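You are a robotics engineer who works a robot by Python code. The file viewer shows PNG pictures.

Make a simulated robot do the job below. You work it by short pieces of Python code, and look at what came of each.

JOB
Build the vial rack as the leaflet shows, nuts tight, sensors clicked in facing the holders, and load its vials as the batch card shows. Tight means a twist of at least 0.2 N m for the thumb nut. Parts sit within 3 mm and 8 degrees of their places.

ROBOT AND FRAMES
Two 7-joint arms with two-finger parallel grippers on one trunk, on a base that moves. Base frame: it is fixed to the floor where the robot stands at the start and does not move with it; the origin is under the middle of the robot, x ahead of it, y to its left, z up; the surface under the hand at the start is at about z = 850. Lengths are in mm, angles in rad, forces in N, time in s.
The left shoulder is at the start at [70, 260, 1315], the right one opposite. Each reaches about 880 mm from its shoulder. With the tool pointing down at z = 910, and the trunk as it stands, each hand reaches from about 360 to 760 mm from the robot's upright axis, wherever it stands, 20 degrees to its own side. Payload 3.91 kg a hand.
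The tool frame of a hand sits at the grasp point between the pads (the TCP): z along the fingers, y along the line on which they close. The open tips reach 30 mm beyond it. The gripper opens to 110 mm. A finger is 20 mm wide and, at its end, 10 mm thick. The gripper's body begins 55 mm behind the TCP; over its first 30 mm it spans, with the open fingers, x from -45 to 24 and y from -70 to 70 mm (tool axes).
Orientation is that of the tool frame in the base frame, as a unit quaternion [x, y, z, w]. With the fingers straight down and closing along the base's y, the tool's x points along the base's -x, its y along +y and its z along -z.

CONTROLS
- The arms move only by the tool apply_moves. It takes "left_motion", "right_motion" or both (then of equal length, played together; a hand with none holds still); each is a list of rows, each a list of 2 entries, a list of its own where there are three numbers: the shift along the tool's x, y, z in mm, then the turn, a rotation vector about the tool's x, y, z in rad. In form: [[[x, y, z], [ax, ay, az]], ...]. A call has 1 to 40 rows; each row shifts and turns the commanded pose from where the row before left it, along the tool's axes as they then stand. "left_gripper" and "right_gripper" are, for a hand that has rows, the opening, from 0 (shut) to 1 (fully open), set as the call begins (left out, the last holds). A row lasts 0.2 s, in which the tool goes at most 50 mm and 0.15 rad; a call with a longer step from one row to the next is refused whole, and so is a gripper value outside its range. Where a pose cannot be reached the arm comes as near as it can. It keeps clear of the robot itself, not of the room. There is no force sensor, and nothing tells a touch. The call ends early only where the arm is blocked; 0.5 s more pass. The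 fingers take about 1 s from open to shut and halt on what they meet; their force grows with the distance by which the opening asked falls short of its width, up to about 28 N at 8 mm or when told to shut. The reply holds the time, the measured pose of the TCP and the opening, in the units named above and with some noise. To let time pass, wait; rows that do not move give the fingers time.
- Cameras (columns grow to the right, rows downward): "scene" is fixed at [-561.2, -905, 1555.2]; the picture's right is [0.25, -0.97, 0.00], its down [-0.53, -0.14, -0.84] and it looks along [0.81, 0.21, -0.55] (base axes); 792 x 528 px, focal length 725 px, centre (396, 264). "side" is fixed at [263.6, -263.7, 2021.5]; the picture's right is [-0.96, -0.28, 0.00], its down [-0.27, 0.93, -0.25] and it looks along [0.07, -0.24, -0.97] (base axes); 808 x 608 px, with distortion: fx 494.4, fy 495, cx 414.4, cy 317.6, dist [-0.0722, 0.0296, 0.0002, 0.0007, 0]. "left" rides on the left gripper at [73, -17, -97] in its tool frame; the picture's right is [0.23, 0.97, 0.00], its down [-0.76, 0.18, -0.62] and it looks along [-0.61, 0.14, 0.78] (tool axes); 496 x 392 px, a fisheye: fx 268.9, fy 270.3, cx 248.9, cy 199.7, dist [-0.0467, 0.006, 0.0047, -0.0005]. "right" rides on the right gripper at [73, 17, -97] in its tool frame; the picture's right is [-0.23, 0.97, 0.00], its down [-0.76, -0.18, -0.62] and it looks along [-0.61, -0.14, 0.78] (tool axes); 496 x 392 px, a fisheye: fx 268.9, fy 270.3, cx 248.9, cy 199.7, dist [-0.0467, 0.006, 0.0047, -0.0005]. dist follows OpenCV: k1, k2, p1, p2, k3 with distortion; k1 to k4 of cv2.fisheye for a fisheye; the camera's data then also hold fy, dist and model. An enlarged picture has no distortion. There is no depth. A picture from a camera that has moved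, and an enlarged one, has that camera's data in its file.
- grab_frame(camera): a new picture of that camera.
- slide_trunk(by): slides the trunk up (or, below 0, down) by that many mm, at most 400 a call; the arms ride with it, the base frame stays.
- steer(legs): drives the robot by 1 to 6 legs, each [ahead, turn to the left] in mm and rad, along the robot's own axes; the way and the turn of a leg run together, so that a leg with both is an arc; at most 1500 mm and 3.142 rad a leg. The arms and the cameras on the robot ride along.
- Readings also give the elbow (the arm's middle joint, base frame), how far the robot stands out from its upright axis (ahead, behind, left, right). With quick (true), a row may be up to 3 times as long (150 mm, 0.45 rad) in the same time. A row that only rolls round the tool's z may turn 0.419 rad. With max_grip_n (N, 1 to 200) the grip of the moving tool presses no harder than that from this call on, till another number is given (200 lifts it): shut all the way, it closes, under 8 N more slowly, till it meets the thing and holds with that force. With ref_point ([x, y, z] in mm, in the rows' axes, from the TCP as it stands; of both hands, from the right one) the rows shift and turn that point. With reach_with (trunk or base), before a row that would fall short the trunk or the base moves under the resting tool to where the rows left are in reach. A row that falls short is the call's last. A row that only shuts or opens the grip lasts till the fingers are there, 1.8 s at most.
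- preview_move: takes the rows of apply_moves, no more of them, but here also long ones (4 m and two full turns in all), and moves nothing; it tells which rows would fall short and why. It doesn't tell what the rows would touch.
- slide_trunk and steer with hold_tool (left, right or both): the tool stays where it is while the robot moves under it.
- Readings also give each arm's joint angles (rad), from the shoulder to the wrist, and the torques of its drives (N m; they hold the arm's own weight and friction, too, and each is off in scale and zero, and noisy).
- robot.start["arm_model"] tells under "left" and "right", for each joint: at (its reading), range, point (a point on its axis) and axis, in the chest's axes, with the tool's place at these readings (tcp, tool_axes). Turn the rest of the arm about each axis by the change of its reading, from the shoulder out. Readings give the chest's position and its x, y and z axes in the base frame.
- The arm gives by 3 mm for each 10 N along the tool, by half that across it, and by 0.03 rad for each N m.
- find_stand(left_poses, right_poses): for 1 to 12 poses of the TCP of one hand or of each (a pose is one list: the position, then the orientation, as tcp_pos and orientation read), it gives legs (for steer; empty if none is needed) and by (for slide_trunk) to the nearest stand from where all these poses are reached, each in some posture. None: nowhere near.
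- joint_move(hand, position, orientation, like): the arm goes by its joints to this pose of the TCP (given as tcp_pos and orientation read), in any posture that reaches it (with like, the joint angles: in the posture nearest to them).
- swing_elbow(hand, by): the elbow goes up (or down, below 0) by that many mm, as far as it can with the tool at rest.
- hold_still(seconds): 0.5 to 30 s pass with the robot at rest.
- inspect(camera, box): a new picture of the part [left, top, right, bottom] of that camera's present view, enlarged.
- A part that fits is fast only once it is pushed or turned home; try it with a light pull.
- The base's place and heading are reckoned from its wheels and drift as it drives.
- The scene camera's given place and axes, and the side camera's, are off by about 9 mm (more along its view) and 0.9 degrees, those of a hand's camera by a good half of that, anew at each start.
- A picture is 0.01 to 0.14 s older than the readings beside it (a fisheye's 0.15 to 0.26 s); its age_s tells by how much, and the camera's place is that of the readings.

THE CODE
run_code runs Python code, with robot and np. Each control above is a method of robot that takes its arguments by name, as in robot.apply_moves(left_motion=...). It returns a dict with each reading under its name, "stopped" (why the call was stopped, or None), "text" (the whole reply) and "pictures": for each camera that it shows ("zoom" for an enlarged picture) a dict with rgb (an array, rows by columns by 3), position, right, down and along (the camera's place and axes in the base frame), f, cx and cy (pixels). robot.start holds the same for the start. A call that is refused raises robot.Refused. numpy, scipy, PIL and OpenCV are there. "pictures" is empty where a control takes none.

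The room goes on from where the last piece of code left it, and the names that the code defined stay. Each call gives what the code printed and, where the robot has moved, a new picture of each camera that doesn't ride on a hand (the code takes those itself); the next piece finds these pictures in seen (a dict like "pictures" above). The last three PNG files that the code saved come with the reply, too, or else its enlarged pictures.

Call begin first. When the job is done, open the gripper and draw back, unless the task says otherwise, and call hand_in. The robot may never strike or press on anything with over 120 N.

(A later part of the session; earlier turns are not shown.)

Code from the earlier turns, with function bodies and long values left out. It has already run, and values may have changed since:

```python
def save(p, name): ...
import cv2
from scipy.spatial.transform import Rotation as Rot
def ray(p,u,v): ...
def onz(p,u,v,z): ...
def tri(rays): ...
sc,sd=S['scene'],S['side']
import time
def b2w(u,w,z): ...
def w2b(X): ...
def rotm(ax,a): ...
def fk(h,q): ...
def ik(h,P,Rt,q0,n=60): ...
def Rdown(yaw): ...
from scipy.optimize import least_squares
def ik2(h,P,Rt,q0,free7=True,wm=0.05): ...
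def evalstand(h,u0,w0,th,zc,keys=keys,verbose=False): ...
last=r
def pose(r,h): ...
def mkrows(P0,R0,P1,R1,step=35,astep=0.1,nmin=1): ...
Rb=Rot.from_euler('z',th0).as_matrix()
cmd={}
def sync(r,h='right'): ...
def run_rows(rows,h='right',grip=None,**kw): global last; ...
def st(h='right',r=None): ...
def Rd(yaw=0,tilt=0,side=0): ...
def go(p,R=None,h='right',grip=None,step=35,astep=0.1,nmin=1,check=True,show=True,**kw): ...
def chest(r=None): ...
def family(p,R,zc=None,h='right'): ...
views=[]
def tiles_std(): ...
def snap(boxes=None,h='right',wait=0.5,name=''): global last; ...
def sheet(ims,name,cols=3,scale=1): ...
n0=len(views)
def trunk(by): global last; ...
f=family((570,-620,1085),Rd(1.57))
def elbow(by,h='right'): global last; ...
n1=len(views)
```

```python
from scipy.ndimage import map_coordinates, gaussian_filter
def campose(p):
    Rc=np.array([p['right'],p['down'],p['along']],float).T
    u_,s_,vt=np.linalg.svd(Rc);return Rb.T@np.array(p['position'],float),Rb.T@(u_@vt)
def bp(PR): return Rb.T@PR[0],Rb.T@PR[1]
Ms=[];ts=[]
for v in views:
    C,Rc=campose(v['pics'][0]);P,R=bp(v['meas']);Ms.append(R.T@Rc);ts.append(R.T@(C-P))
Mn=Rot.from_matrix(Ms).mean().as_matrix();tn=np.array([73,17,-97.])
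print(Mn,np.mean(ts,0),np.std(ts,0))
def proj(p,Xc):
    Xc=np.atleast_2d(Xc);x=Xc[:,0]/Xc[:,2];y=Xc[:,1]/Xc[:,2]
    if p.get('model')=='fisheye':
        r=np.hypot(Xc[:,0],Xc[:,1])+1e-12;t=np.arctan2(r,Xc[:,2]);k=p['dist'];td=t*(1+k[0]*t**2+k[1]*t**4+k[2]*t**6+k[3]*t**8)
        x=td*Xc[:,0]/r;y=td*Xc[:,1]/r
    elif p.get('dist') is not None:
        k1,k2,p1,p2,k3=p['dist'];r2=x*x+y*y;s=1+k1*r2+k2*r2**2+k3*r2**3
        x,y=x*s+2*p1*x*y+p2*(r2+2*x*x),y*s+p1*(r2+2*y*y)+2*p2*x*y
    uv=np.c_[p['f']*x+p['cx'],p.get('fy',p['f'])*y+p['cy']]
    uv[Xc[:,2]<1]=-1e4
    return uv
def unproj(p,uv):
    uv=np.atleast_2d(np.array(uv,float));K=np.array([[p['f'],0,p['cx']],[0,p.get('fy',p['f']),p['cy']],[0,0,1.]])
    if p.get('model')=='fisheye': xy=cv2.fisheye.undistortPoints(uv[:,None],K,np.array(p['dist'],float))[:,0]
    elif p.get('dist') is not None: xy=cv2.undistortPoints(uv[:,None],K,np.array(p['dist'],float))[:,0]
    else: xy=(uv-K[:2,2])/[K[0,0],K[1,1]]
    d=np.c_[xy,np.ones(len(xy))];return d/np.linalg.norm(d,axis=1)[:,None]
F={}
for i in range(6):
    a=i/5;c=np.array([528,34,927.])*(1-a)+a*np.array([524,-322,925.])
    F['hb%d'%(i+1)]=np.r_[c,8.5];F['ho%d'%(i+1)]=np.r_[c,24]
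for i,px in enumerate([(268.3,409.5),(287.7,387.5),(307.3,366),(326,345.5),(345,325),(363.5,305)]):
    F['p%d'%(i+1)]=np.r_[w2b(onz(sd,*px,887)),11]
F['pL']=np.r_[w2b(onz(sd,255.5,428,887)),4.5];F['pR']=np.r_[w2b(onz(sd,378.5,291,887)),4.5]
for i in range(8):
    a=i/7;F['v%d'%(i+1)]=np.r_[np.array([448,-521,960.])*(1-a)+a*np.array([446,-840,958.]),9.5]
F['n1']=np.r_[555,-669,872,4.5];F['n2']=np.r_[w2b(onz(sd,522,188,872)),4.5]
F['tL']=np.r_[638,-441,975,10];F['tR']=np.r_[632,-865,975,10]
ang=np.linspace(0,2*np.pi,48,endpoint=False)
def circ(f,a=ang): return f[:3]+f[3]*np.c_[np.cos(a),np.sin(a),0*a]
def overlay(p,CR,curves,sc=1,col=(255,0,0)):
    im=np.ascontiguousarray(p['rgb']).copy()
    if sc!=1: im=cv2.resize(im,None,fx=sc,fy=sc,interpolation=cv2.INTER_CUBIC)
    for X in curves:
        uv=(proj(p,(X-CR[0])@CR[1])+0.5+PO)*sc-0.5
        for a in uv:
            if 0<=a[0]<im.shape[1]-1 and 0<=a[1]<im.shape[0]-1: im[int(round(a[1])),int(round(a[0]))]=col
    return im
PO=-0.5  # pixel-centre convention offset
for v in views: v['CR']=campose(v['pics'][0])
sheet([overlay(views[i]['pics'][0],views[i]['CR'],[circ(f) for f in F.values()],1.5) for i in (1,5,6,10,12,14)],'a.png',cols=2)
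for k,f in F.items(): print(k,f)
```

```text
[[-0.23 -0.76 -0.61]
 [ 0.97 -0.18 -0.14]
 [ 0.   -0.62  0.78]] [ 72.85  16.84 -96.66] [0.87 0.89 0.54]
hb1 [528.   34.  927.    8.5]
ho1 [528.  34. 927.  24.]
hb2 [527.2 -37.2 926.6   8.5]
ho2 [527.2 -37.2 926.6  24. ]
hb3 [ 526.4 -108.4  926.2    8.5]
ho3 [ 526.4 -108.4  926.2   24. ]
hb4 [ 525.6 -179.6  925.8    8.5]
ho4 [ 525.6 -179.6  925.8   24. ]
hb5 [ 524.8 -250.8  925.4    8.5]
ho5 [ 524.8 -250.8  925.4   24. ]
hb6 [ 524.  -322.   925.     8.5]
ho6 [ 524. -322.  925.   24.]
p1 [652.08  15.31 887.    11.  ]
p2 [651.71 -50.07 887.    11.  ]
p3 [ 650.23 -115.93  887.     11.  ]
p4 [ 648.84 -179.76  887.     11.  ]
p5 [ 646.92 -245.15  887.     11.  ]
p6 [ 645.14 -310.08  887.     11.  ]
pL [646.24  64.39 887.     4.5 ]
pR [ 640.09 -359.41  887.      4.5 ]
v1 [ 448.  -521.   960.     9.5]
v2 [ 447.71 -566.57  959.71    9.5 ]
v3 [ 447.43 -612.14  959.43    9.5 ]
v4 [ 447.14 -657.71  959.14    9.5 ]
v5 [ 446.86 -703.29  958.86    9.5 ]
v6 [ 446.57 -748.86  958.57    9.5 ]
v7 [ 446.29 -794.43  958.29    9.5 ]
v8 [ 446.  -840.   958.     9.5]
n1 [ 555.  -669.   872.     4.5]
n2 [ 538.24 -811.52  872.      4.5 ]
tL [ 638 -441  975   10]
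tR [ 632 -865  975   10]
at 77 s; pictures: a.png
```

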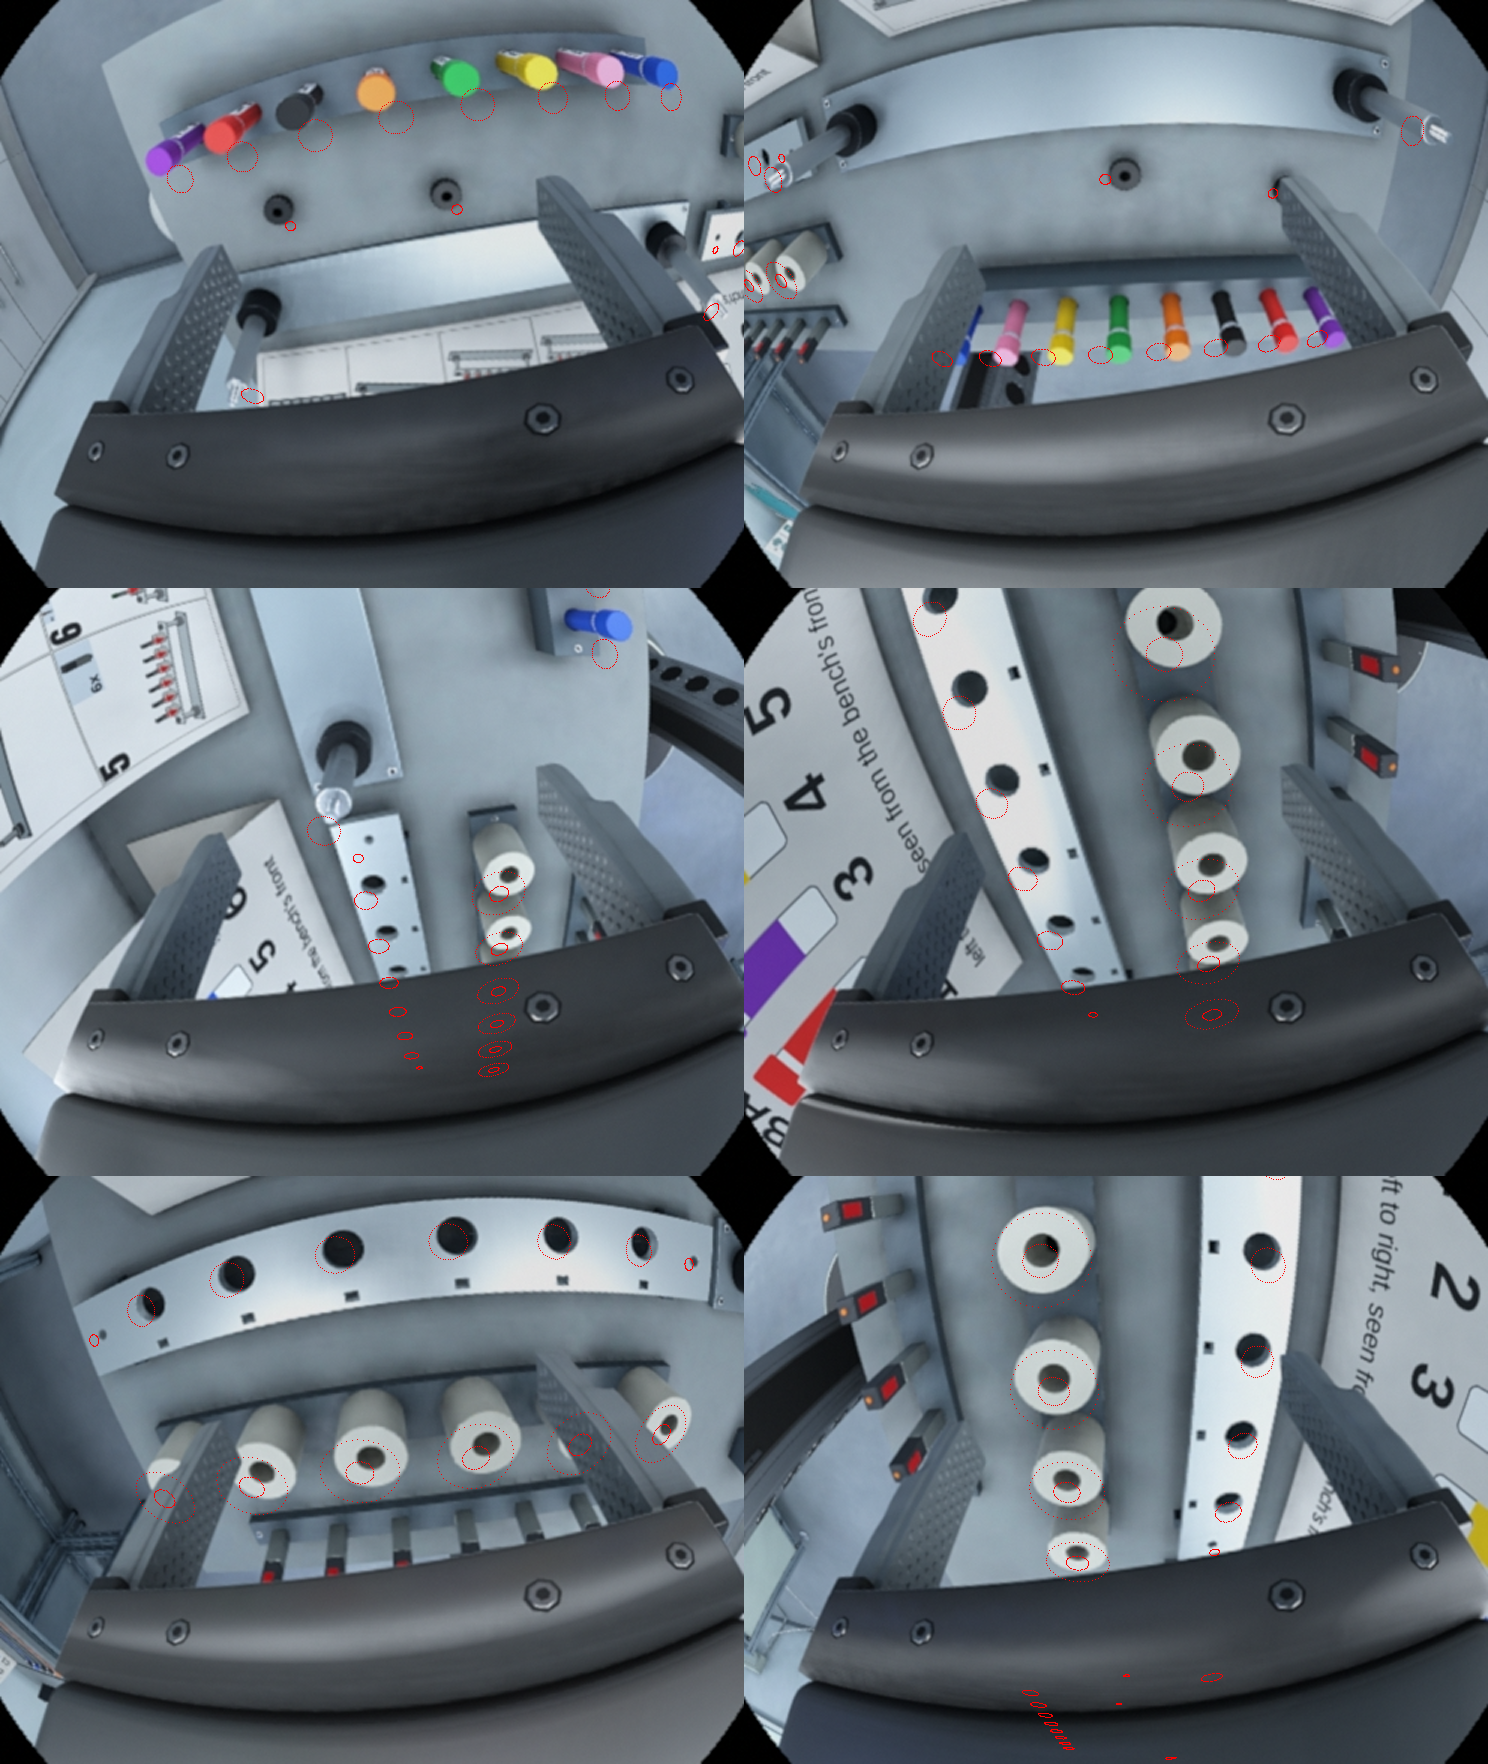

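```python
clicks={1:((0,0),dict(v8=(159,160),v7=(219,137),v6=(293,112),v5=(376,94),v4=(462,79),v3=(540,73),v2=(609,71),v1=(665,74),n2=(278,211),n1=(446,195),pR=(717,237))),
5:((744,0),dict(n1=(1125,176),v2=(1007,356),v3=(1060,356),v4=(1119,355),v5=(1178,353),v6=(1234,349),v7=(1287,344),v8=(1334,340),hb6=(790,274),tR=(1436,130),tL=(778,179))),
6:((0,588),dict(v1=(619,626),tL=(333,801),pR=(368,839),p6=(373,883),p5=(386,932),hb6=(510,874),hb5=(508,933))),
10:((744,588),dict(p6=(939,598),p5=(969,688),p4=(1002,780),p3=(1034,860),p2=(1060,924),hb5=(1175,623),hb4=(1198,755),hb3=(1212,864),hb2=(1218,943))),
12:((0,1176),dict(pL=(102,1335),p1=(150,1304),p2=(236,1274),p3=(343,1249),p4=(457,1235),p5=(560,1235),p6=(643,1244),pR=(693,1261),hb2=(262,1472),hb3=(371,1458),hb4=(485,1443),hb6=(667,1425))),
14:((744,1176),dict(hb3=(1044,1249),hb4=(1055,1378),hb5=(1066,1479),hb6=(1076,1552),p3=(1262,1251),p4=(1253,1350),p5=(1240,1434),p6=(1228,1503),pR=(1212,1544))),
0:((0,0),dict(n2=(210*1.5,59*1.5),n1=(331*1.5,51*1.5),tR=(172*1.5,186*1.5))),
13:((0,0),dict(hb1=((1301-1190)/.8*1.5,(360-313.6)/.8*1.5),hb2=((1352-1190)/.8*1.5,(406-313.6)/.8*1.5))),
15:((0,0),dict(hb1=((617-396.8)/.8*1.5,(797-627.2)/.8*1.5),hb2=((616-396.8)/.8*1.5,(745-627.2)/.8*1.5),p1=((529-396.8)/.8*1.5,(777-627.2)/.8*1.5)))}
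names=[k for k in F if not k.startswith('ho')]
def toolpose(v):  # fuse the reading and the pose reported with the picture
    C,Rc=campose(v['pics'][0]);P,R=bp(v['meas']);R2=Rc@Mn.T
    Rm=Rot.from_matrix([R,R2]).mean().as_matrix()
    return (P+C-R2@tn)/2,Rm
for v in views: v['T']=toolpose(v)
def cam_from_tool(T,m):
    return T[0]+T[1]@(tn+m[:3]),T[1]@Rot.from_rotvec(m[3:6]).as_matrix()@Mn
def res(x):
    m=x[:6];X=x[6:].reshape(-1,3);o=[m[:3]/5,m[3:]/0.01,(X-np.array([F[k][:3] for k in names])).ravel()/30]
    for i,(org,d) in clicks.items():
        C,Rc=cam_from_tool(views[i]['T'],m)
        for k,px in d.items():
            o.append((proj(views[i]['pics'][0],(X[names.index(k)]-C)@Rc)[0]-(np.array(px)-org)/1.5)/1.5)
    return np.concatenate(o)
s=least_squares(res,np.r_[np.zeros(6),np.array([F[k][:3] for k in names]).ravel()],loss='soft_l1')
mnt=s.x[:6];print(mnt[:3],mnt[3:]*1000,np.abs(s.fun).max(),s.fun.std())
for k,X in zip(names,s.x[6:].reshape(-1,3)):
    F[k]=np.r_[X,F[k][3]];print(k,X)
for i in range(1,7): F['ho%d'%i]=np.r_[F['hb%d'%i][:3],22]
for v in views: v['CR']=cam_from_tool(v['T'],mnt)
sheet([overlay(views[i]['pics'][j],views[i]['CR'],[circ(f) for f in F.values()],1) for i,j in ((1,1),(1,2),(6,1),(10,1),(10,2),(14,2))],'a.png',cols=3)
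```

```text
[-7.07 -2.84 -0.97] [ 5.78 -3.63  3.81] 1.6654826811442263 0.3398305822831546
hb1 [525.91  30.46 920.96]
hb2 [523.73 -40.39 919.17]
hb3 [ 522.12 -111.96  917.96]
hb4 [ 520.93 -184.51  917.34]
hb5 [ 519.63 -256.8   918.08]
hb6 [ 517.65 -328.04  918.66]
p1 [645.79  14.21 884.08]
p2 [645.14 -49.84 879.43]
p3 [ 644.22 -116.96  880.95]
p4 [ 643.5  -183.38  880.67]
p5 [ 642.3  -249.49  880.28]
p6 [ 641.23 -314.88  881.48]
pL [639.42  62.24 885.93]
pR [ 633.58 -365.    882.26]
v1 [ 440.37 -531.67  961.01]
v2 [ 439.68 -577.25  960.8 ]
v3 [ 439.47 -623.04  961.52]
v4 [ 438.39 -668.76  962.34]
v5 [ 438.08 -714.99  963.46]
v6 [ 436.42 -760.59  962.07]
v7 [ 436.44 -806.98  961.78]
v8 [ 435.43 -852.46  961.4 ]
n1 [ 546.9  -682.03  872.49]
n2 [ 528.25 -822.69  874.5 ]
tL [ 629.82 -456.2   986.24]
tR [ 625.43 -880.05  975.21]
at 77 s; pictures: a.png
```

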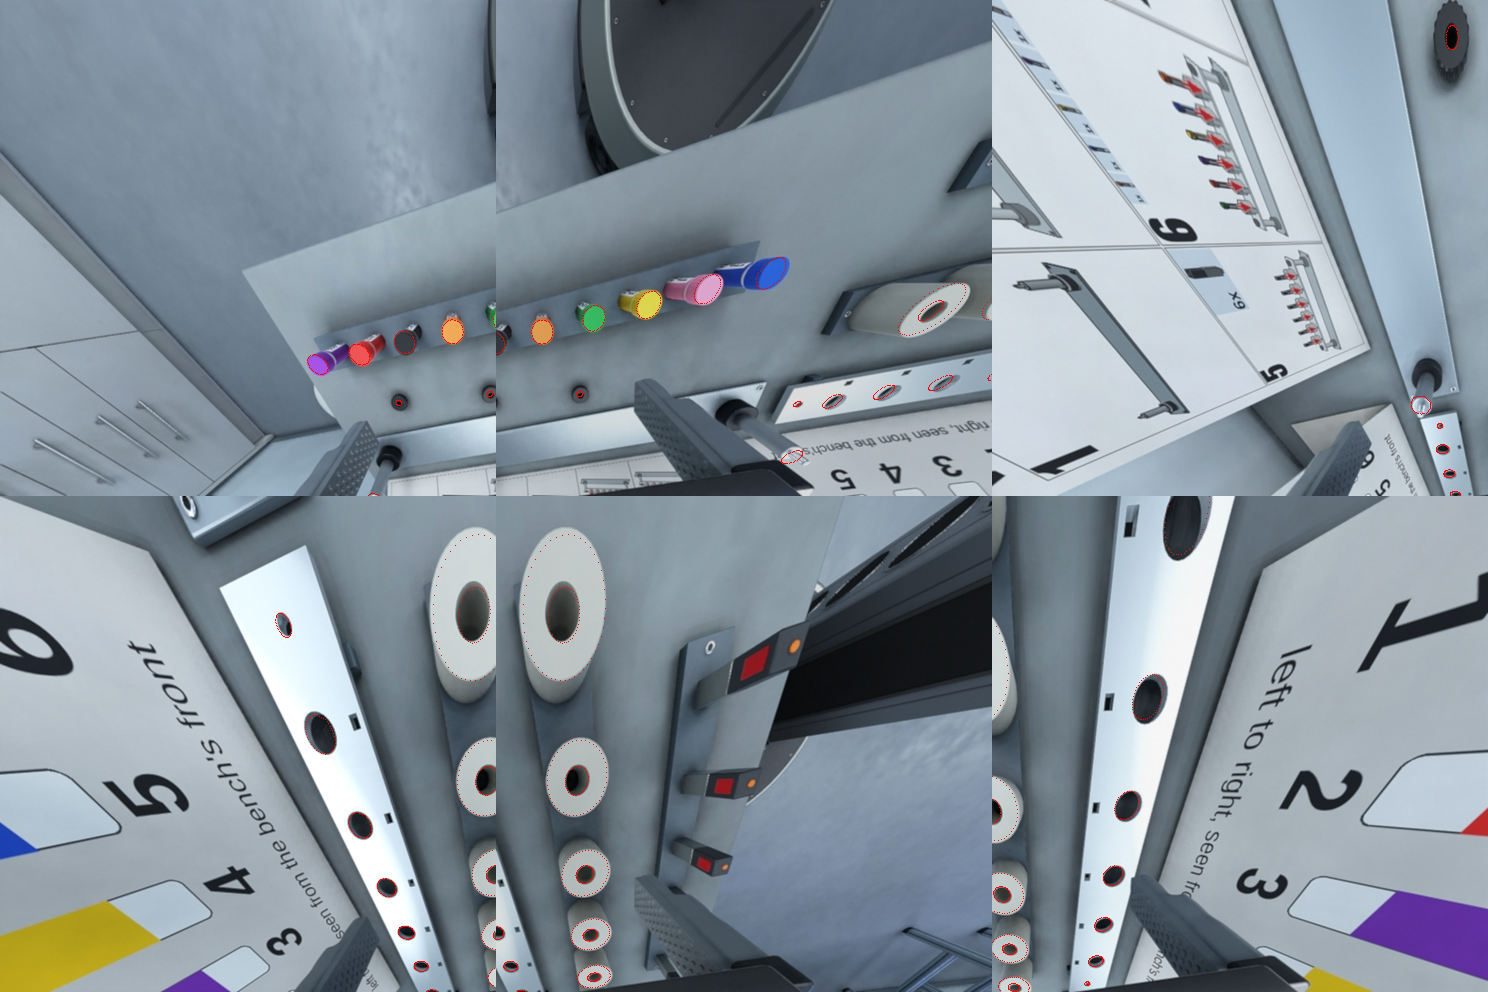

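```python
from scipy.sparse import lil_matrix
raw0=views[0]['pics'][0]
mask_open=np.ones((392,496),np.uint8)
for poly in ([(137,163),(148,164),(161,190),(128,275),(60,270),(100,230),(120,190)],[(358,118),(371,117),(398,142),(408,142),(462,208),(478,212),(485,232),(415,238),(362,160)],[(30,300),(55,268),(128,274),(250,262),(350,250),(420,235),(475,220),(496,250),(496,392),(0,392)]):
    cv2.fillPoly(mask_open,[np.array(poly,np.int32)],0)
yy,xx=np.mgrid[:392,:496];mask_open[np.hypot(xx-248.9,yy-199.7)>255]=0
mask_open=cv2.erode(mask_open,np.ones((7,7),np.uint8))
def smooth(p):
    if 'sm' not in p: p['sm']=gaussian_filter(np.asarray(p['rgb'],np.float32),(0.7,0.7,0))
    return p['sm']
def find_edges(p,CR,X,Nn,win,mask=None,thr=3.0,pol=0):
    """X: 3D points on an edge; Nn: 3D direction across it. returns index, camera rays, px per mm, strength"""
    Xc=(X-CR[0])@CR[1];uv=proj(p,Xc);T=np.cross([0,0,1.],Nn) if Nn.shape[1]==3 else None
    if Nn.shape[1]==6: T=Nn[:,3:];Nn=Nn[:,:3]
    t=proj(p,(X+0.05*T-CR[0])@CR[1])-uv;t/=np.linalg.norm(t,axis=1)[:,None]+1e-12
    n=np.c_[t[:,1],-t[:,0]];s=((proj(p,(X+0.05*Nn-CR[0])@CR[1])-uv)*n).sum(1)/0.05
    n*=np.sign(s)[:,None];s=np.abs(s)
    H,Wd=p['rgb'].shape[:2];ok=(uv[:,0]>win+2)&(uv[:,0]<Wd-win-2)&(uv[:,1]>win+2)&(uv[:,1]<H-win-2)
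    if mask is not None:
        a=np.round(proj(raw0,Xc)).astype(int);ins=(a[:,0]>=0)&(a[:,0]<496)&(a[:,1]>=0)&(a[:,1]<392)
        ok&=ins&(mask[a[:,1].clip(0,391),a[:,0].clip(0,495)]>0)
    idx=np.where(ok)[0]
    if len(idx)==0: return idx,np.zeros((0,3)),np.zeros(0),np.zeros(0)
    k=np.arange(-win-1,win+1.01,0.25);pts=uv[idx,None]+k[None,:,None]*n[idx,None]+PO
    im=smooth(p);prof=np.stack([sum(map_coordinates(im[...,c],[pts[...,1]+o*t[idx,1,None],pts[...,0]+o*t[idx,0,None]],order=1) for o in (-1,0,1))/3 for c in range(3)],-1)
    d=(prof[:,4:]-prof[:,:-4]);kk=k[2:-2]
    g=np.linalg.norm(d,axis=2)/1.732 if pol==0 else pol*d.mean(2)
    g=gaussian_filter(g,(0,1.2));j=g.argmax(1);gm=g[np.arange(len(j)),j];good=(j>0)&(j<len(kk)-1)&(gm>thr)
    j=j.clip(1,len(kk)-2);a,b,c=[g[np.arange(len(j)),j+o] for o in (-1,0,1)]
    off=kk[j]+0.25*0.5*(a-c)/np.minimum(a-2*b+c,-1e-6)
    e=uv[idx]+off[:,None]*n[idx]
    if not good.any(): return idx[good],np.zeros((0,3)),np.zeros(0),np.zeros(0)
    return idx[good],unproj(p,e[good]),s[idx][good],gm[good]
def circ_edges(p,CR,f,win,mask=None,pol=0,n=32,thr=3.0,arc=None):
    a=np.linspace(0,2*np.pi,n,endpoint=False) if arc is None else np.linspace(arc[0],arc[1],n)
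    return find_edges(p,CR,circ(f,a),np.c_[np.cos(a),np.sin(a),0*a],win,mask,thr,pol)
def cres(CR,d,f):
    D=d@CR[1].T;X=CR[0]+D*((f[2]-CR[0][2])/D[:,2])[:,None]
    return np.hypot(X[:,0]-f[0],X[:,1]-f[1])-f[3]
def polar(k): return 1 if k[0] in 'pn' or k.startswith('hb') else -1
def grp(k): return k[:2] if k[0]=='h' else ('ps' if k in('pL','pR') else k[0])
def collect(vs,keys,win):
    obs=[]
    for i,v in enumerate(vs):
        for k in keys:
            f=F[k];dv=f[:3]-v['CR'][0]
            if -dv[2]/np.linalg.norm(dv)<0.55: continue
            best=None
            for j,p in enumerate(v['pics']):
                idx,d,s,g=circ_edges(p,v['CR'],f,win,mask_open if v['h']=='right' else None,polar(k))
                if len(idx)>=20 and (best is None or s.mean()>best[3].mean()): best=(i,k,d,s)
            if best and best[3].mean()*f[3]>3.5: obs.append(best)
    return obs
def BA(vs,obs,sp=0.7,sr=0.002):
    global mnt
    keys=sorted({o[1] for o in obs});gs=sorted({grp(k) for k in keys});nv=len(vs)
    x0=np.r_[mnt,np.concatenate([v.get('dx',np.zeros(6)) for v in vs]),np.concatenate([F[k][:3] for k in keys]),[np.mean([F[k][3] for k in keys if grp(k)==g]) for g in gs]]
    o1=6+6*nv;o2=o1+3*len(keys)
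    def cams(x): return [cam_from_tool((v['T'][0]+x[6+6*i:9+6*i],Rot.from_rotvec(x[9+6*i:12+6*i]).as_matrix()@v['T'][1]),x[:6]) for i,v in enumerate(vs)]
    def ft(x,k): j=keys.index(k);return np.r_[x[o1+3*j:o1+3*j+3],x[o2+gs.index(grp(k))]]
    def rob(r): return r/np.sqrt(np.sqrt(1+(r/0.4)**2))
    def res(x):
        c=cams(x);o=[x[:6]/np.r_[[5]*3,[.01]*3],x[6:o1]/np.tile(np.r_[[sp]*3,[sr]*3],nv),(x[o1:o2]-x0[o1:o2])/10]
        for i,k,d,s in obs: o.append(rob(cres(c[i],d,ft(x,k))*s)/0.6)
        return np.concatenate(o)
    n=len(res(x0));Sp=lil_matrix((n,len(x0)),dtype=int)
    for j in range(o2): Sp[j,j]=1
    r0=o2
    for i,k,d,s in obs:
        j=keys.index(k)
        for c in list(range(6))+list(range(6+6*i,12+6*i))+list(range(o1+3*j,o1+3*j+3))+[o2+gs.index(grp(k))]: Sp[r0:r0+len(s),c]=1
        r0+=len(s)
    from scipy.optimize._numdiff import approx_derivative,group_columns
    Sp=Sp.tocsr();gr=group_columns(Sp);x=x0.copy()
    for it in range(8):
        J=approx_derivative(res,x,method='2-point',abs_step=1e-5,sparsity=(Sp,gr));r=res(x);H=(J.T@J).toarray()
        x=x-np.linalg.solve(H+1e-9*np.eye(len(x)),J.T@r)
    sd_=np.sqrt(np.diag(np.linalg.inv(H)))
    mnt=x[:6];c=cams(x)
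    for i,v in enumerate(vs): v['dx']=x[6+6*i:12+6*i];v['CR']=c[i]
    for k in keys: F[k]=ft(x,k)
    e=np.concatenate([cres(c[i],d,F[k])*s for i,k,d,s in obs])
    print('obs',len(obs),'med px',np.median(np.abs(e)).round(3),'mount',mnt[:3],mnt[3:]*1e3,'sd',sd_[:3],sd_[3:6]*1e3)
for i in range(1,7): F['ho%d'%i][3]=23.5;F['p%d'%i][3]=11
for i in range(1,9): F['v%d'%i][3]=9
ks=[k for k in F if k[0]!='t']
t=time.time()
for win in (4,3,2,2):
    obs=collect(views,ks,win);BA(views,obs)
print(time.time()-t)
for k in ks: print(k,F[k],sum(o[1]==k for o in obs))
for i,v in enumerate(views):
    Tt=(v['T'][0]+v['dx'][:3],Rot.from_rotvec(v['dx'][3:]).as_matrix()@v['T'][1]);Pc,Rc_=bp(v['cmd'])
    print(i,sum(o[0]==i for o in obs),v['dx'][:3],v['dx'][3:]*1e3,'vs cmd',Tt[0]-Pc,Rot.from_matrix(Tt[1]@Rc_.T).as_rotvec()*1e3)
```

```text
obs 160 med px 0.126 mount [-7.9  -1.9  -0.55] [ 9.   -0.19  6.34] sd [0.29 0.28 1.78] [0.75 0.79 1.26]
obs 154 med px 0.122 mount [-7.82 -1.84 -1.03] [ 9.25 -0.86  6.32] sd [0.31 0.29 1.81] [0.77 0.81 1.37]
obs 155 med px 0.122 mount [-7.82 -1.84 -1.04] [ 9.27 -0.83  6.31] sd [0.31 0.29 1.81] [0.77 0.8  1.37]
obs 156 med px 0.121 mount [-7.81 -1.85 -0.96] [ 9.28 -0.82  6.27] sd [0.3  0.28 1.81] [0.77 0.8  1.35]
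26.255122900009155
hb1 [524.54  31.29 919.95   8.68] 3
ho1 [524.61  31.17 919.7   22.94] 3
hb2 [523.29 -40.35 919.63   8.68] 8
ho2 [523.33 -40.34 919.23  22.94] 8
hb3 [ 522.14 -112.28  919.49    8.68] 10
ho3 [ 522.24 -112.29  919.2    22.94] 10
hb4 [ 520.96 -184.22  919.39    8.68] 9
ho4 [ 521.07 -184.18  919.09   22.94] 9
hb5 [ 519.75 -256.21  919.63    8.68] 8
ho5 [ 519.81 -256.09  919.31   22.94] 8
hb6 [ 518.56 -328.18  919.75    8.68] 7
ho6 [ 518.58 -328.02  919.43   22.94] 7
p1 [645.92  14.05 883.46  11.79] 3
p2 [644.93 -51.55 883.17  11.79] 7
p3 [ 643.94 -117.33  882.98   11.79] 9
p4 [ 642.88 -183.15  882.81   11.79] 9
p5 [ 641.82 -249.05  882.84   11.79] 8
p6 [ 640.88 -314.97  882.75   11.79] 7
pL [639.21  67.46 879.34   4.02] 1
pR [ 632.99 -364.72  882.77    4.02] 2
v1 [ 426.26 -529.32  938.77    9.74] 1
v2 [ 440.78 -577.33  962.88    9.74] 2
v3 [ 440.14 -622.92  962.78    9.74] 4
v4 [ 439.71 -668.82  962.78    9.74] 2
v5 [ 438.51 -714.81  962.84    9.74] 4
v6 [ 436.42 -760.59  962.07    9.  ] 0
v7 [ 437.29 -806.66  962.76    9.74] 2
v8 [ 429.43 -853.03  947.83    9.74] 1
n1 [ 549.29 -679.68  867.86    4.17] 1
n2 [ 528.69 -822.95  876.03    4.17] 3
0 2 [-0.08  0.02 -0.  ] [ 0.04  0.13 -0.03] vs cmd [-0.11 -1.47 -1.97] [-1.68  0.43 -1.83]
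1 5 [ 0.33  0.08 -0.55] [-0.2  -0.5   0.01] vs cmd [-0.3  -1.15 -0.56] [-2.89  0.13 -1.76]
2 3 [-0.13  0.49  0.49] [ 0.71  0.13 -0.1 ] vs cmd [ 0.41 -0.85 -1.75] [-0.02  4.52 -2.89]
3 3 [-0.36 -0.3  -0.05] [-0.56  0.38  0.11] vs cmd [ 0.47 -0.11 -0.17] [-1.8   2.45 -1.75]
4 3 [ 0.49  0.09 -0.22] [ 0.82 -0.92  0.35] vs cmd [-0.    0.97 -0.7 ] [-0.3   5.42  4.21]
5 5 [ 0.16 -0.41  0.1 ] [-1.69 -0.36 -1.04] vs cmd [-1.56 -1.53 -0.7 ] [-4.69  0.45  0.87]
6 7 [-0.12  0.36  0.02] [ 0.48  0.21 -0.29] vs cmd [-1.29 -0.52  0.4 ] [-1.18  2.68  1.33]
7 13 [-0.36 -0.51 -0.41] [-0.08 -2.48 -0.23] vs cmd [-1.18 -1.11  0.29] [-3.55  0.21  1.49]
8 14 [-0.11  0.13 -0.45] [-0.05  1.08  1.31] vs cmd [-2.01  0.4   0.78] [-3.11  0.35  2.84]
9 13 [-0.44  0.21  0.76] [-0.44 -0.4   1.49] vs cmd [-3.33 -2.26  1.96] [-2.36  3.34  4.81]
10 13 [0.58 0.71 0.12] [-0.35  0.35 -0.01] vs cmd [-0.55  1.76  0.97] [-0.21  0.54 -0.11]
11 13 [-0.09 -0.16  0.16] [ 0.19 -0.59 -0.17] vs cmd [-0.58  1.96  1.73] [-3.4   2.16  5.37]
12 15 [ 0.14 -0.53 -0.3 ] [ 0.71 -0.64  0.58] vs cmd [-0.02  0.62  1.43] [-1.59 -1.    3.66]
13 10 [ 0.47  0.02 -0.02] [ 0.83  0.47 -0.81] vs cmd [-1.09 -0.39  1.46] [-3.5  -0.43  2.45]
14 12 [-0.84  0.48  0.35] [-1.5   0.78  1.19] vs cmd [-0.51  0.49  1.79] [-1.68  4.46  3.07]
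15 10 [-0.19  0.33  0.1 ] [-0.44  0.65 -0.71] vs cmd [-0.74  0.76  1.53] [-1.57  1.28  4.69]
16 15 [ 0.56 -1.02 -0.09] [ 2.01  0.27 -1.07] vs cmd [-0.14 -0.72  1.77] [-0.17  0.31  1.8 ]
at 77 s; pictures: none, as the robot has not moved
```

```python
n2=len(views)
def addv(v):
    v['T']=toolpose(v);v['CR']=cam_from_tool(v['T'],mnt);return v
for p_,R_ in [((570,-160,1040),Rd(1.57,0.55)),((570,-60,1040),Rd(1.57,0.3,0.45)),((570,-160,1040),Rd(1.57,0.3,-0.45)),((570,-230,1040),Rd(1.57,-0.2)),((560,-160,1040),Rd(3.1,0.5))]:
    try:
        go(p_,R_,astep=0.14);addv(snap([[150,30,350,230]]))
    except RuntimeError as e: print(e)
go((560,-160,1040),Rd(1.57),astep=0.14)
fa=robot.inspect(camera='right',box=[110,145,190,225])['pictures']['zoom']
fb=robot.inspect(camera='right',box=[340,100,420,180])['pictures']['zoom']
def toolcam(): return tn+mnt[:3],Rot.from_rotvec(mnt[3:]).as_matrix()@Mn
def seg(a,b,n=40): return np.linspace(np.array(a,float),np.array(b,float),n)
def fingers(w):
    o=[]
    for sg in (1,-1):
        y=sg*w/2;y2=sg*(w/2+10)
        o+=[seg((-10,y,30),(10,y,30)),seg((10,y,30),(10,y,-10)),seg((-10,y,30),(-10,y,-10)),seg((10,y,30),(10,y2,30),20),seg((10,y2,30),(10,y2,-10))]
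    return o
sheet([overlay(p,toolcam(),fingers(110),1.5) for p in (fa,fb)],'a.png',cols=2)
sheet([overlay(v['pics'][0],v['CR'],[circ(f) for f in F.values()],1) for v in views[n2:]],'b.png',cols=3)
```

```text
right meas [ 567.76 -158.37 1040.4 ] err [-2.24  1.63  0.4 ] rot mrad [1.23 3.39 4.82] w 110.1 q [1.674, 0.04, -2.405, 1.309, -1.346, 0.438, 1.721] zc 1399.3
right meas [ 568.86  -59.66 1041.8 ] err [-1.14  0.34  1.8 ] rot mrad [-0.73 -3.43  0.24] w 110.1 q [1.691, -0.106, -2.356, 1.407, -1.274, -0.016, 2.025] zc 1399.7
right meas [ 569.47 -159.81 1041.9 ] err [-0.53  0.19  1.9 ] rot mrad [ 0.17 -3.23  1.18] w 110.1 q [1.634, 0.218, -2.342, 1.145, -1.241, 0.789, 1.48] zc 1400.0
right meas [ 568.83 -230.   1040.6 ] err [-1.17 -0.    0.6 ] rot mrad [2.31 0.9  4.43] w 110.1 q [1.67, 0.841, -2.124, 1.967, -0.897, -0.133, 1.635] zc 1399.1
right meas [ 558.82 -158.85 1040.  ] err [-1.18  1.15  0.  ] rot mrad [3.03 1.15 4.21] w 110.1 q [1.696, 0.274, -2.269, 1.988, -1.257, -0.517, 0.789] zc 1396.9
right meas [ 560.16 -158.92 1041.9 ] err [0.16 1.08 1.9 ] rot mrad [1.1  1.67 2.17] w 110.1 q [1.606, 0.538, -1.979, 1.765, -1.18, -0.044, 1.798] zc 1400.1
at 93 s; pictures: scene, side, a.png, b.png
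```

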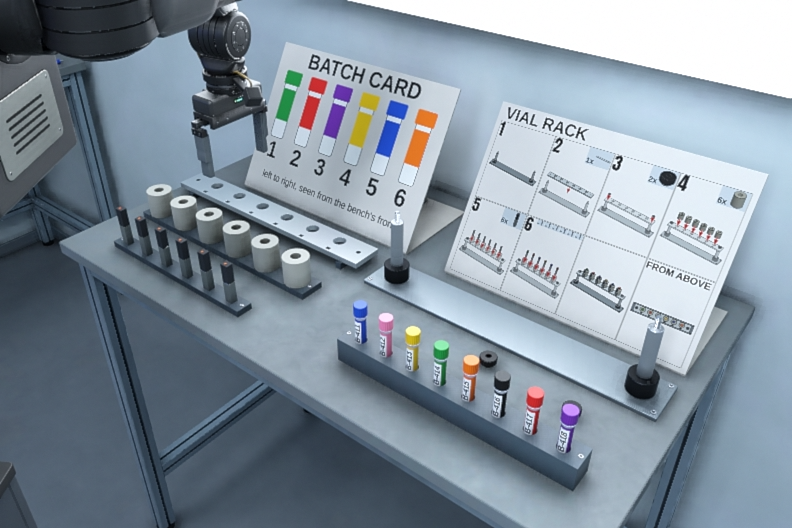

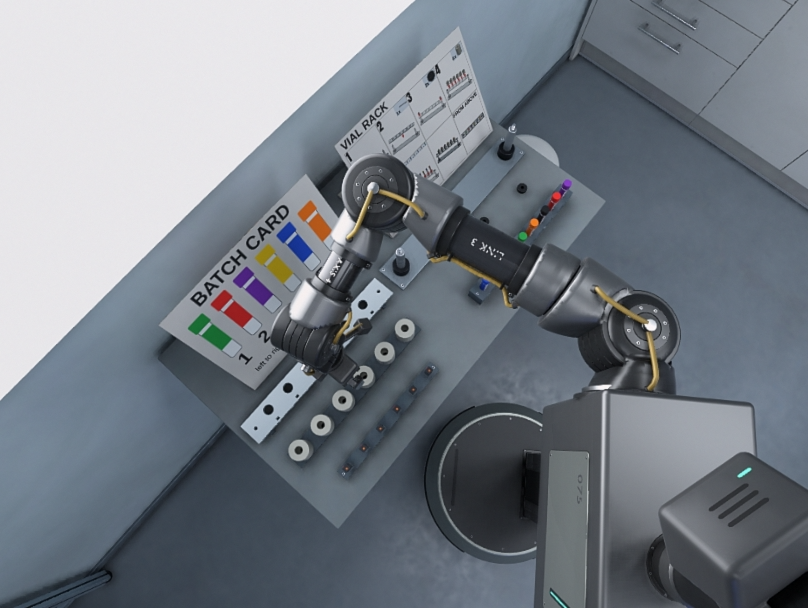

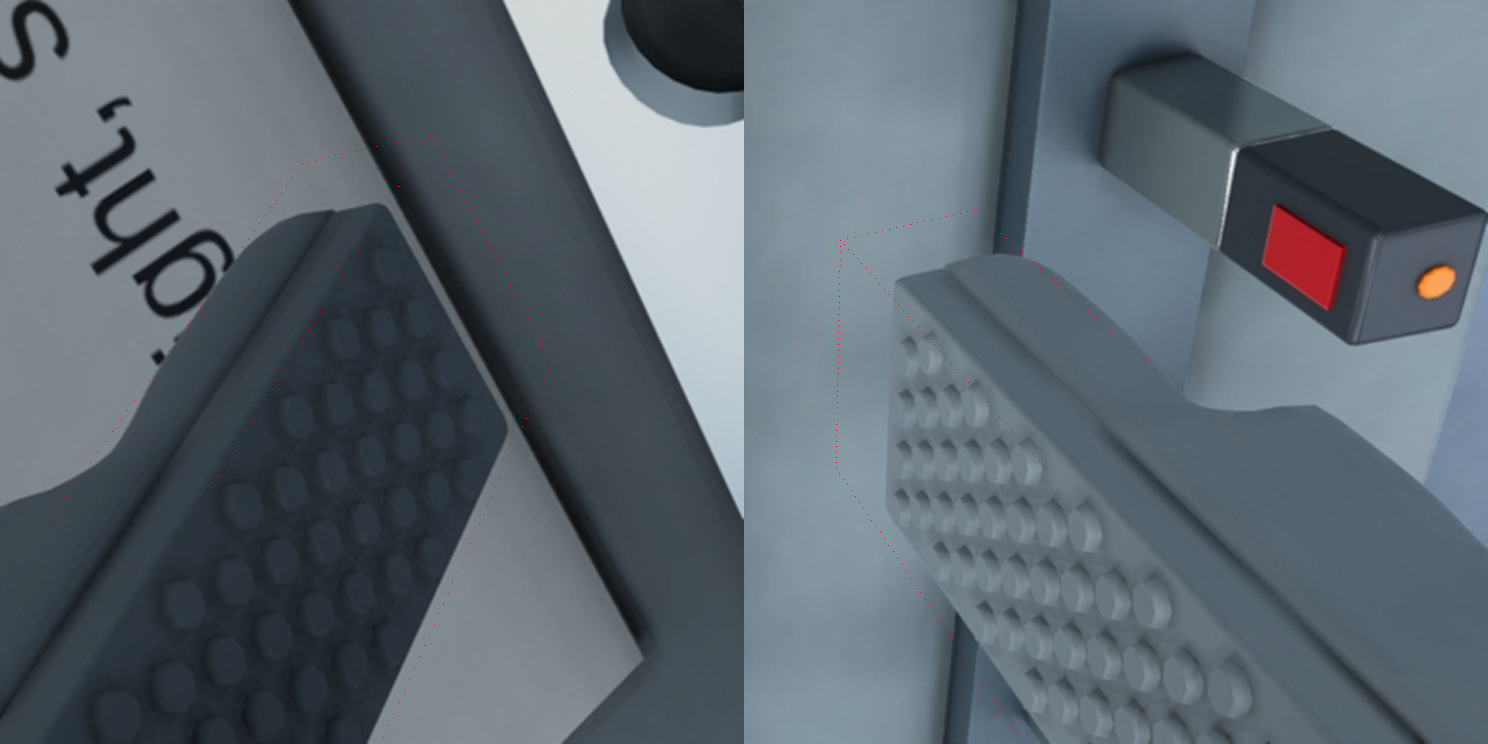

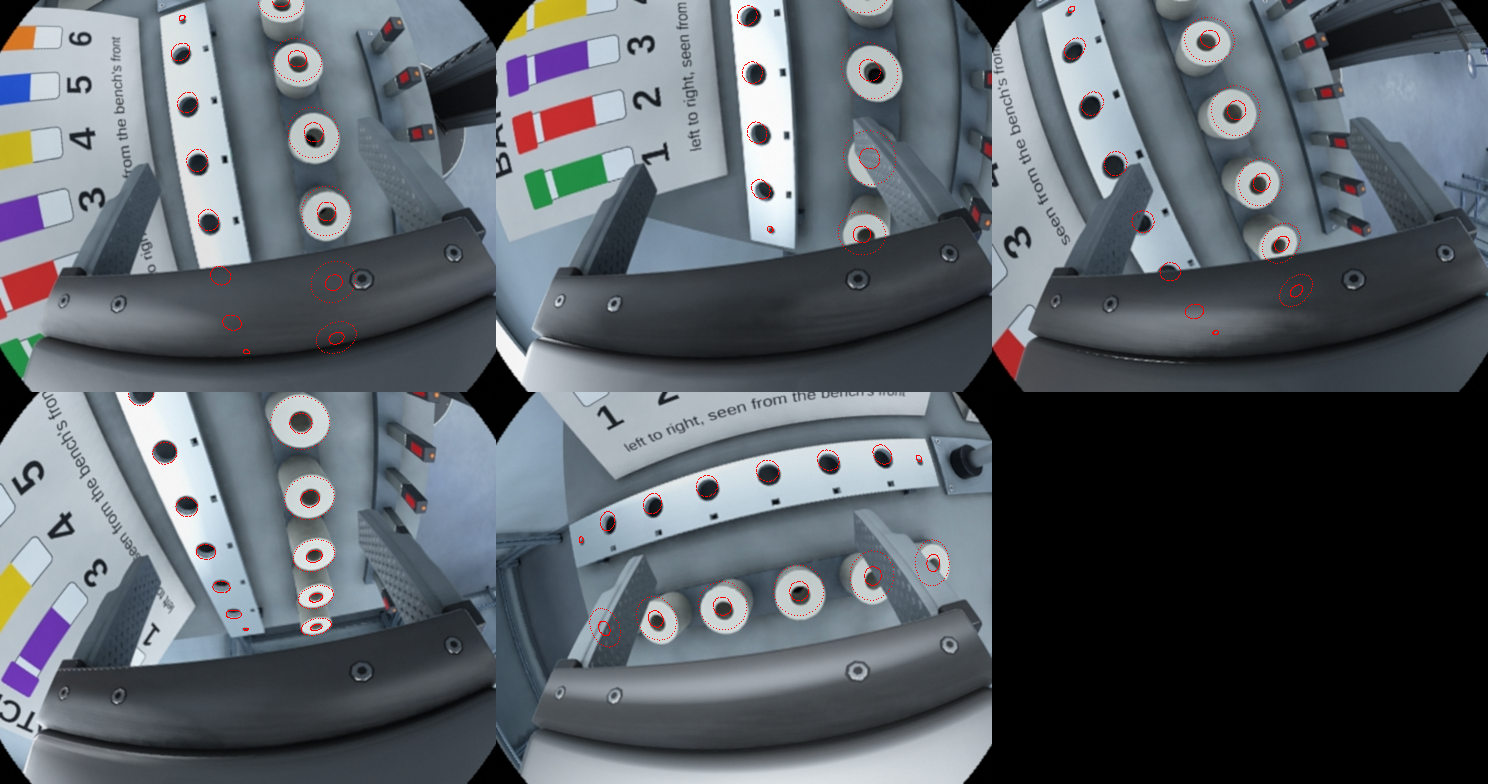

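```python
mnt[2]+=6
F['v1'][:3]=(441.4,-531.5,962.8);F['v6'][:3]=(437.9,-760.7,962.8);F['v8'][:3]=(436.6,-852.6,962.8);F['n1'][:3]=(547.5,-682,876);F['pL'][:3]=(639.5,64,883)
for k in F: F[k][2]-=6
for v in views:
    dx=v.get('dx',np.zeros(6));v['CR']=cam_from_tool((v['T'][0]+dx[:3],Rot.from_rotvec(dx[3:]).as_matrix()@v['T'][1]),mnt)
for win in (4,3,2):
    obs=collect(views,ks,win);BA(views,obs)
for k in ks: print(k,F[k],sum(o[1]==k for o in obs))
for i,v in enumerate(views):
    Tt=(v['T'][0]+v['dx'][:3],Rot.from_rotvec(v['dx'][3:]).as_matrix()@v['T'][1]);Pc,Rc_=bp(v['cmd'])
    print(i,sum(o[0]==i for o in obs),v['dx'][:3],v['dx'][3:]*1e3,'vs cmd',Tt[0]-Pc,Rot.from_matrix(Tt[1]@Rc_.T).as_rotvec()*1e3)
sheet([overlay(p,toolcam(),fingers(110),1.5) for p in (fa,fb)],'a.png',cols=2)
```

```text
obs 208 med px 0.153 mount [-7.97 -1.84  7.72] [ 9.62 -0.09  6.09] sd [0.28 0.24 0.73] [0.69 0.7  1.17]
obs 206 med px 0.165 mount [-7.94 -1.83  8.18] [ 9.64 -0.27  6.05] sd [0.28 0.24 0.73] [0.68 0.7  1.17]
obs 209 med px 0.166 mount [-7.94 -1.84  8.3 ] [ 9.67 -0.23  5.92] sd [0.28 0.24 0.73] [0.68 0.7  1.17]
hb1 [524.29  31.18 910.71   8.82] 4
ho1 [524.38  31.04 910.52  22.89] 3
hb2 [523.13 -40.48 910.44   8.82] 11
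ho2 [523.18 -40.51 910.08  22.89] 11
hb3 [ 522.02 -112.41  910.48    8.82] 15
ho3 [ 522.13 -112.4   910.07   22.89] 15
hb4 [ 520.87 -184.32  910.41    8.82] 13
ho4 [ 521.04 -184.27  910.01   22.89] 13
hb5 [ 519.79 -256.12  910.79    8.82] 11
ho5 [ 519.89 -256.1   910.23   22.89] 11
hb6 [ 518.56 -328.13  910.7     8.82] 7
ho6 [ 518.62 -327.97  910.42   22.89] 7
p1 [645.75  14.23 874.02  11.95] 6
p2 [644.73 -51.56 873.93  11.95] 10
p3 [ 643.74 -117.35  873.88   11.95] 13
p4 [ 642.72 -183.16  873.84   11.95] 14
p5 [ 641.72 -248.97  873.86   11.95] 12
p6 [ 640.8  -314.83  873.72   11.95] 10
pL [639.4   63.79 874.33   4.08] 2
pR [ 633.08 -364.63  873.71    4.08] 2
v1 [ 426.99 -529.27  930.78    9.74] 1
v2 [ 440.69 -577.28  953.52    9.74] 2
v3 [ 440.08 -622.87  953.41    9.74] 4
v4 [ 439.67 -668.78  953.39    9.74] 2
v5 [ 438.5  -714.8   953.46    9.74] 4
v6 [ 437.9 -760.7  956.8    9. ] 0
v7 [ 437.31 -806.67  953.45    9.74] 2
v8 [ 429.44 -853.03  938.61    9.74] 1
n1 [ 549.22 -679.97  859.09    4.17] 1
n2 [ 528.7  -822.97  866.77    4.17] 2
0 1 [-0.   -0.    0.01] [ 0. -0.  0.] vs cmd [-0.03 -1.49 -1.96] [-1.72  0.3  -1.79]
1 5 [ 0.29  0.18 -0.54] [-0.06 -0.47  0.07] vs cmd [-0.34 -1.06 -0.55] [-2.75  0.16 -1.7 ]
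2 3 [-0.13  0.52  0.47] [ 0.82  0.14 -0.09] vs cmd [ 0.41 -0.82 -1.78] [ 0.09  4.53 -2.88]
3 3 [-0.39 -0.28  0.  ] [-0.53  0.53 -0.02] vs cmd [ 0.44 -0.09 -0.11] [-1.76  2.6  -1.88]
4 3 [ 0.51  0.1  -0.21] [ 0.88 -0.97  0.32] vs cmd [ 0.03  0.99 -0.7 ] [-0.24  5.36  4.19]
5 5 [ 0.23 -0.4   0.18] [-1.47 -0.45 -1.27] vs cmd [-1.5  -1.52 -0.62] [-4.47  0.37  0.64]
6 7 [-0.11  0.44  0.23] [ 0.97  0.27 -0.47] vs cmd [-1.27 -0.44  0.61] [-0.7   2.74  1.15]
7 13 [-0.25 -0.34 -0.18] [-0.1  -2.15 -0.03] vs cmd [-1.08 -0.94  0.53] [-3.57  0.54  1.68]
8 14 [-0.1   0.29 -0.27] [-0.42  1.29  1.52] vs cmd [-2.    0.57  0.96] [-3.48  0.56  3.05]
9 13 [-0.55  0.24  0.83] [-0.56 -0.11  1.64] vs cmd [-3.44 -2.23  2.02] [-2.48  3.63  4.96]
10 13 [0.52 0.69 0.15] [0.   0.45 0.46] vs cmd [-0.61  1.74  1.01] [0.14 0.64 0.35]
11 13 [-0.24 -0.25  0.19] [ 0.43 -0.23 -0.01] vs cmd [-0.73  1.87  1.76] [-3.16  2.52  5.54]
12 15 [ 0.06 -0.56 -0.18] [ 0.3  -0.1   0.67] vs cmd [-0.09  0.59  1.54] [-2.   -0.45  3.76]
13 10 [0.39 0.03 0.14] [ 0.08  0.76 -0.52] vs cmd [-1.17 -0.38  1.62] [-4.25 -0.14  2.74]
14 12 [-0.87  0.5   0.51] [-1.87  0.71  1.69] vs cmd [-0.54  0.5   1.95] [-2.06  4.4   3.57]
15 10 [-0.33  0.22  0.18] [-0.3   0.94 -0.15] vs cmd [-0.89  0.64  1.61] [-1.43  1.57  5.25]
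16 15 [ 0.43 -1.14 -0.02] [ 2.37  0.37 -0.39] vs cmd [-0.27 -0.83  1.84] [0.19 0.41 2.48]
17 10 [ 0.23 -0.57 -0.29] [0.14 0.9  0.53] vs cmd [-1.48  1.45  0.93] [1.44 2.81 1.06]
18 8 [-0.07  0.08 -0.54] [-0.71  0.52 -3.  ] vs cmd [-0.83  0.81  1.2 ] [-1.21 -2.49 -3.33]
19 11 [-0.28  0.17  0.14] [ 0.47 -0.91 -0.79] vs cmd [-0.84 -0.28  0.6 ] [ 0.28 -1.09  1.19]
20 13 [ 0.36 -0.42 -0.09] [ 1.34 -1.17  0.26] vs cmd [-0.04 -0.67  0.8 ] [ 3.65 -1.45  4.39]
21 12 [ 0.33  0.52 -0.65] [-0.2   0.37 -0.56] vs cmd [-1.08  1.07 -0.59] [2.1  1.33 4.77]
at 93 s; pictures: a.png
```

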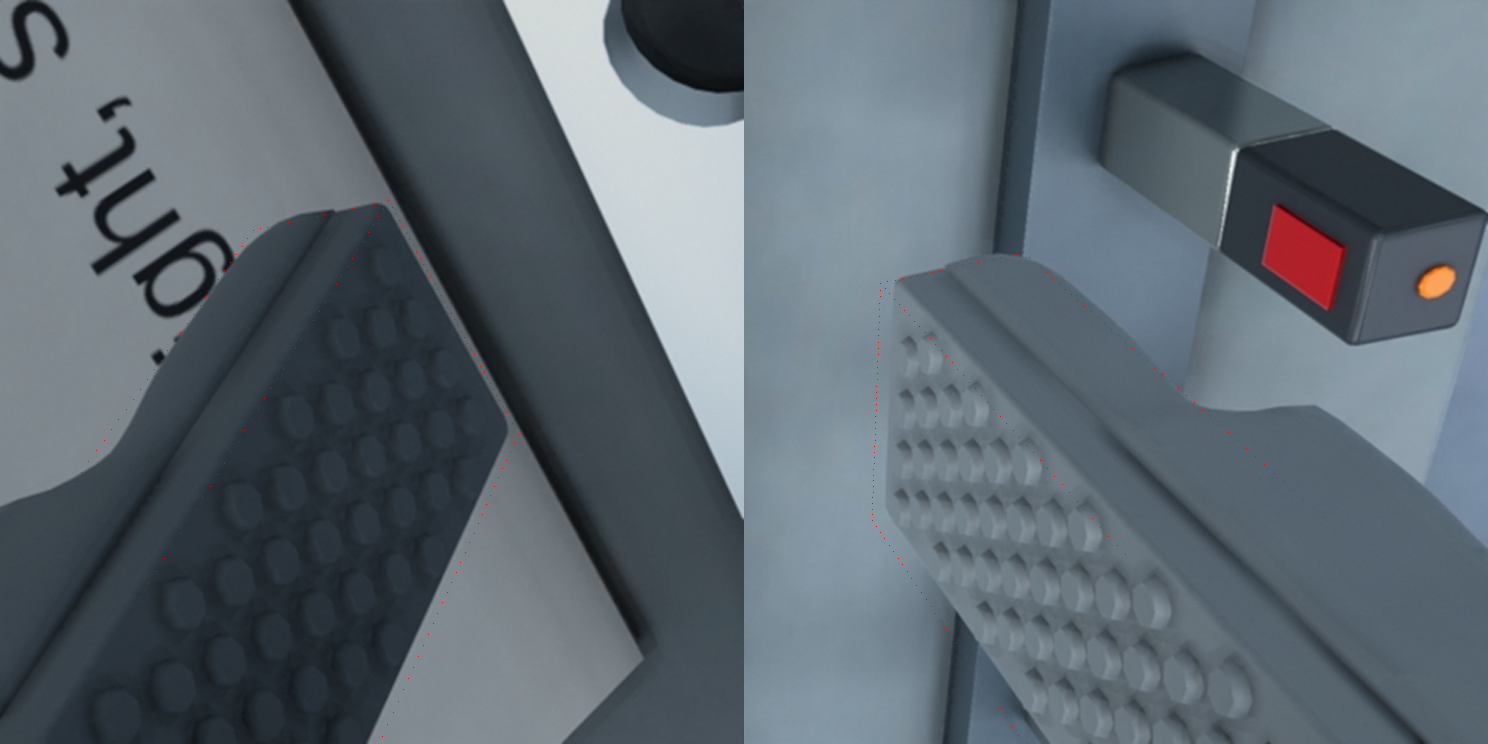

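```python
def shift_fit(p,v,k):
    f=F[k];idx,d,s,g=circ_edges(p,v['CR'],f,2,mask_open,polar(k))
    if len(idx)<30: return None
    def r_(x): return cres((v['CR'][0],v['CR'][1]@Rot.from_rotvec([x[0],x[1],0]).as_matrix()),d,f+[0,0,0,x[2]])*s
    o=least_squares(r_,[0,0,0],loss='soft_l1',f_scale=0.2,x_scale=[1e-3,1e-3,1]);return o.x*[1e3,1e3,1],np.median(np.abs(o.fun))
D=[]
for v in views:
    for k in ks:
        if k[0] not in 'hp': continue
        a=shift_fit(v['pics'][0],v,k)
        if a is None: continue
        for p in v['pics'][1:]:
            b=shift_fit(p,v,k)
            if b is not None: D.append(np.r_[b[0]-a[0],p['f'],a[1],b[1],proj(raw0,(F[k][:3]-v['CR'][0])@v['CR'][1])[0]])
D=np.array(D);print(len(D),np.median(D,0),D.std(0))
for lo,hi in ((0,250),(250,400),(400,2000)):
    m=(D[:,3]>lo)&(D[:,3]<=hi);print(lo,m.sum(),np.median(D[m],0) if m.any() else '')
print([round(p['f']) for p in views[10]['pics']+views[17]['pics']])
```

```text
184 [  1.15  -1.22   0.03 210.5    0.07   0.04 260.83 157.49] [  0.57   0.67   0.19 123.51   0.03   0.03  86.51  62.38]
0 149 [  1.31  -1.37   0.   210.5    0.07   0.04 260.78 159.55]
250 0 
400 35 [  0.63  -0.81   0.36 525.1    0.07   0.06 266.15 135.08]
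[269, 210, 210, 269, 525]
at 93 s; pictures: none, as the robot has not moved
```

```python
def fixz(p):
    if 'dist' not in p and not p.get('fixed'): p['cx']+=0.3;p['cy']+=0.3;p['fixed']=True
    return p
for v in views:
    for p in v['pics'][1:]: fixz(p)
def boxfor(X,half,T=None):
    C,Rc=cam_from_tool(T or bp(cmd['right']),mnt);u,v=proj(raw0,(np.array(X[:3],float)-C)@Rc)[0]
    u=np.clip(u,half,496-half);v=np.clip(v,half,392-half)
    return [u-half,v-half,u+half,v+half]
def look(*targets,name=''):
    v=snap([boxfor(X,h) for X,h in targets],name=name)
    for p in v['pics'][1:]: fixz(p)
    return addv(v)
F['tL']=np.array([630,-456,972,10.]);F['tR']=np.array([624,-882,972,10.])
n3=len(views)
go((600,-330,1060),Rd(1.57))
for p_,R_ in [((620,-450,1045),Rd(1.57)),((610,-440,1045),Rd(0.5)),((610,-420,1045),Rd(2.6)),((600,-420,1050),Rd(4.4))]:
    go(p_,R_,astep=0.14);look((F['tL'],40),(F['pR'],45))
sheet([overlay(p,v['CR'],[circ(f) for f in F.values()],1) for j in (0,1,2) for v in views[n3:] for p in v['pics'][j:j+1]],'a.png',cols=4,scale=0.9)
```

```text
right meas [ 599.33 -330.76 1060.7 ] err [-0.67 -0.76  0.7 ] rot mrad [2.77 0.57 2.17] w 110.1 q [1.707, 0.99, -2.063, 1.946, -1.187, -0.065, 1.508] zc 1400.5
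right meas [ 615.99 -447.4  1044.6 ] err [-4.01  2.6  -0.4 ] rot mrad [1.1  1.67 2.17] w 110.1 q [1.712, 1.271, -2.11, 1.89, -1.171, -0.082, 1.176] zc 1401.1
right meas [ 608.88 -437.73 1045.8 ] err [-1.12  2.27  0.8 ] rot mrad [-2.72 -3.55  3.28] w 110.1 q [1.644, 1.26, -2.023, 1.918, -1.203, -0.11, 2.285] zc 1403.8
right meas [ 609.28 -419.48 1044.8 ] err [-0.72  0.52 -0.2 ] rot mrad [ 2.   -0.13  3.66] w 110.1 q [1.717, 1.201, -2.131, 1.923, -1.152, -0.091, 0.239] zc 1400.8
right meas [ 600.16 -418.51 1051.5 ] err [0.16 1.49 1.5 ] rot mrad [ 1.48 -1.35  7.24] w 110.1 q [1.766, 1.213, -2.15, 1.983, -1.178, -0.093, -1.52] zc 1395.0
at 108 s; pictures: scene, side, a.png
```

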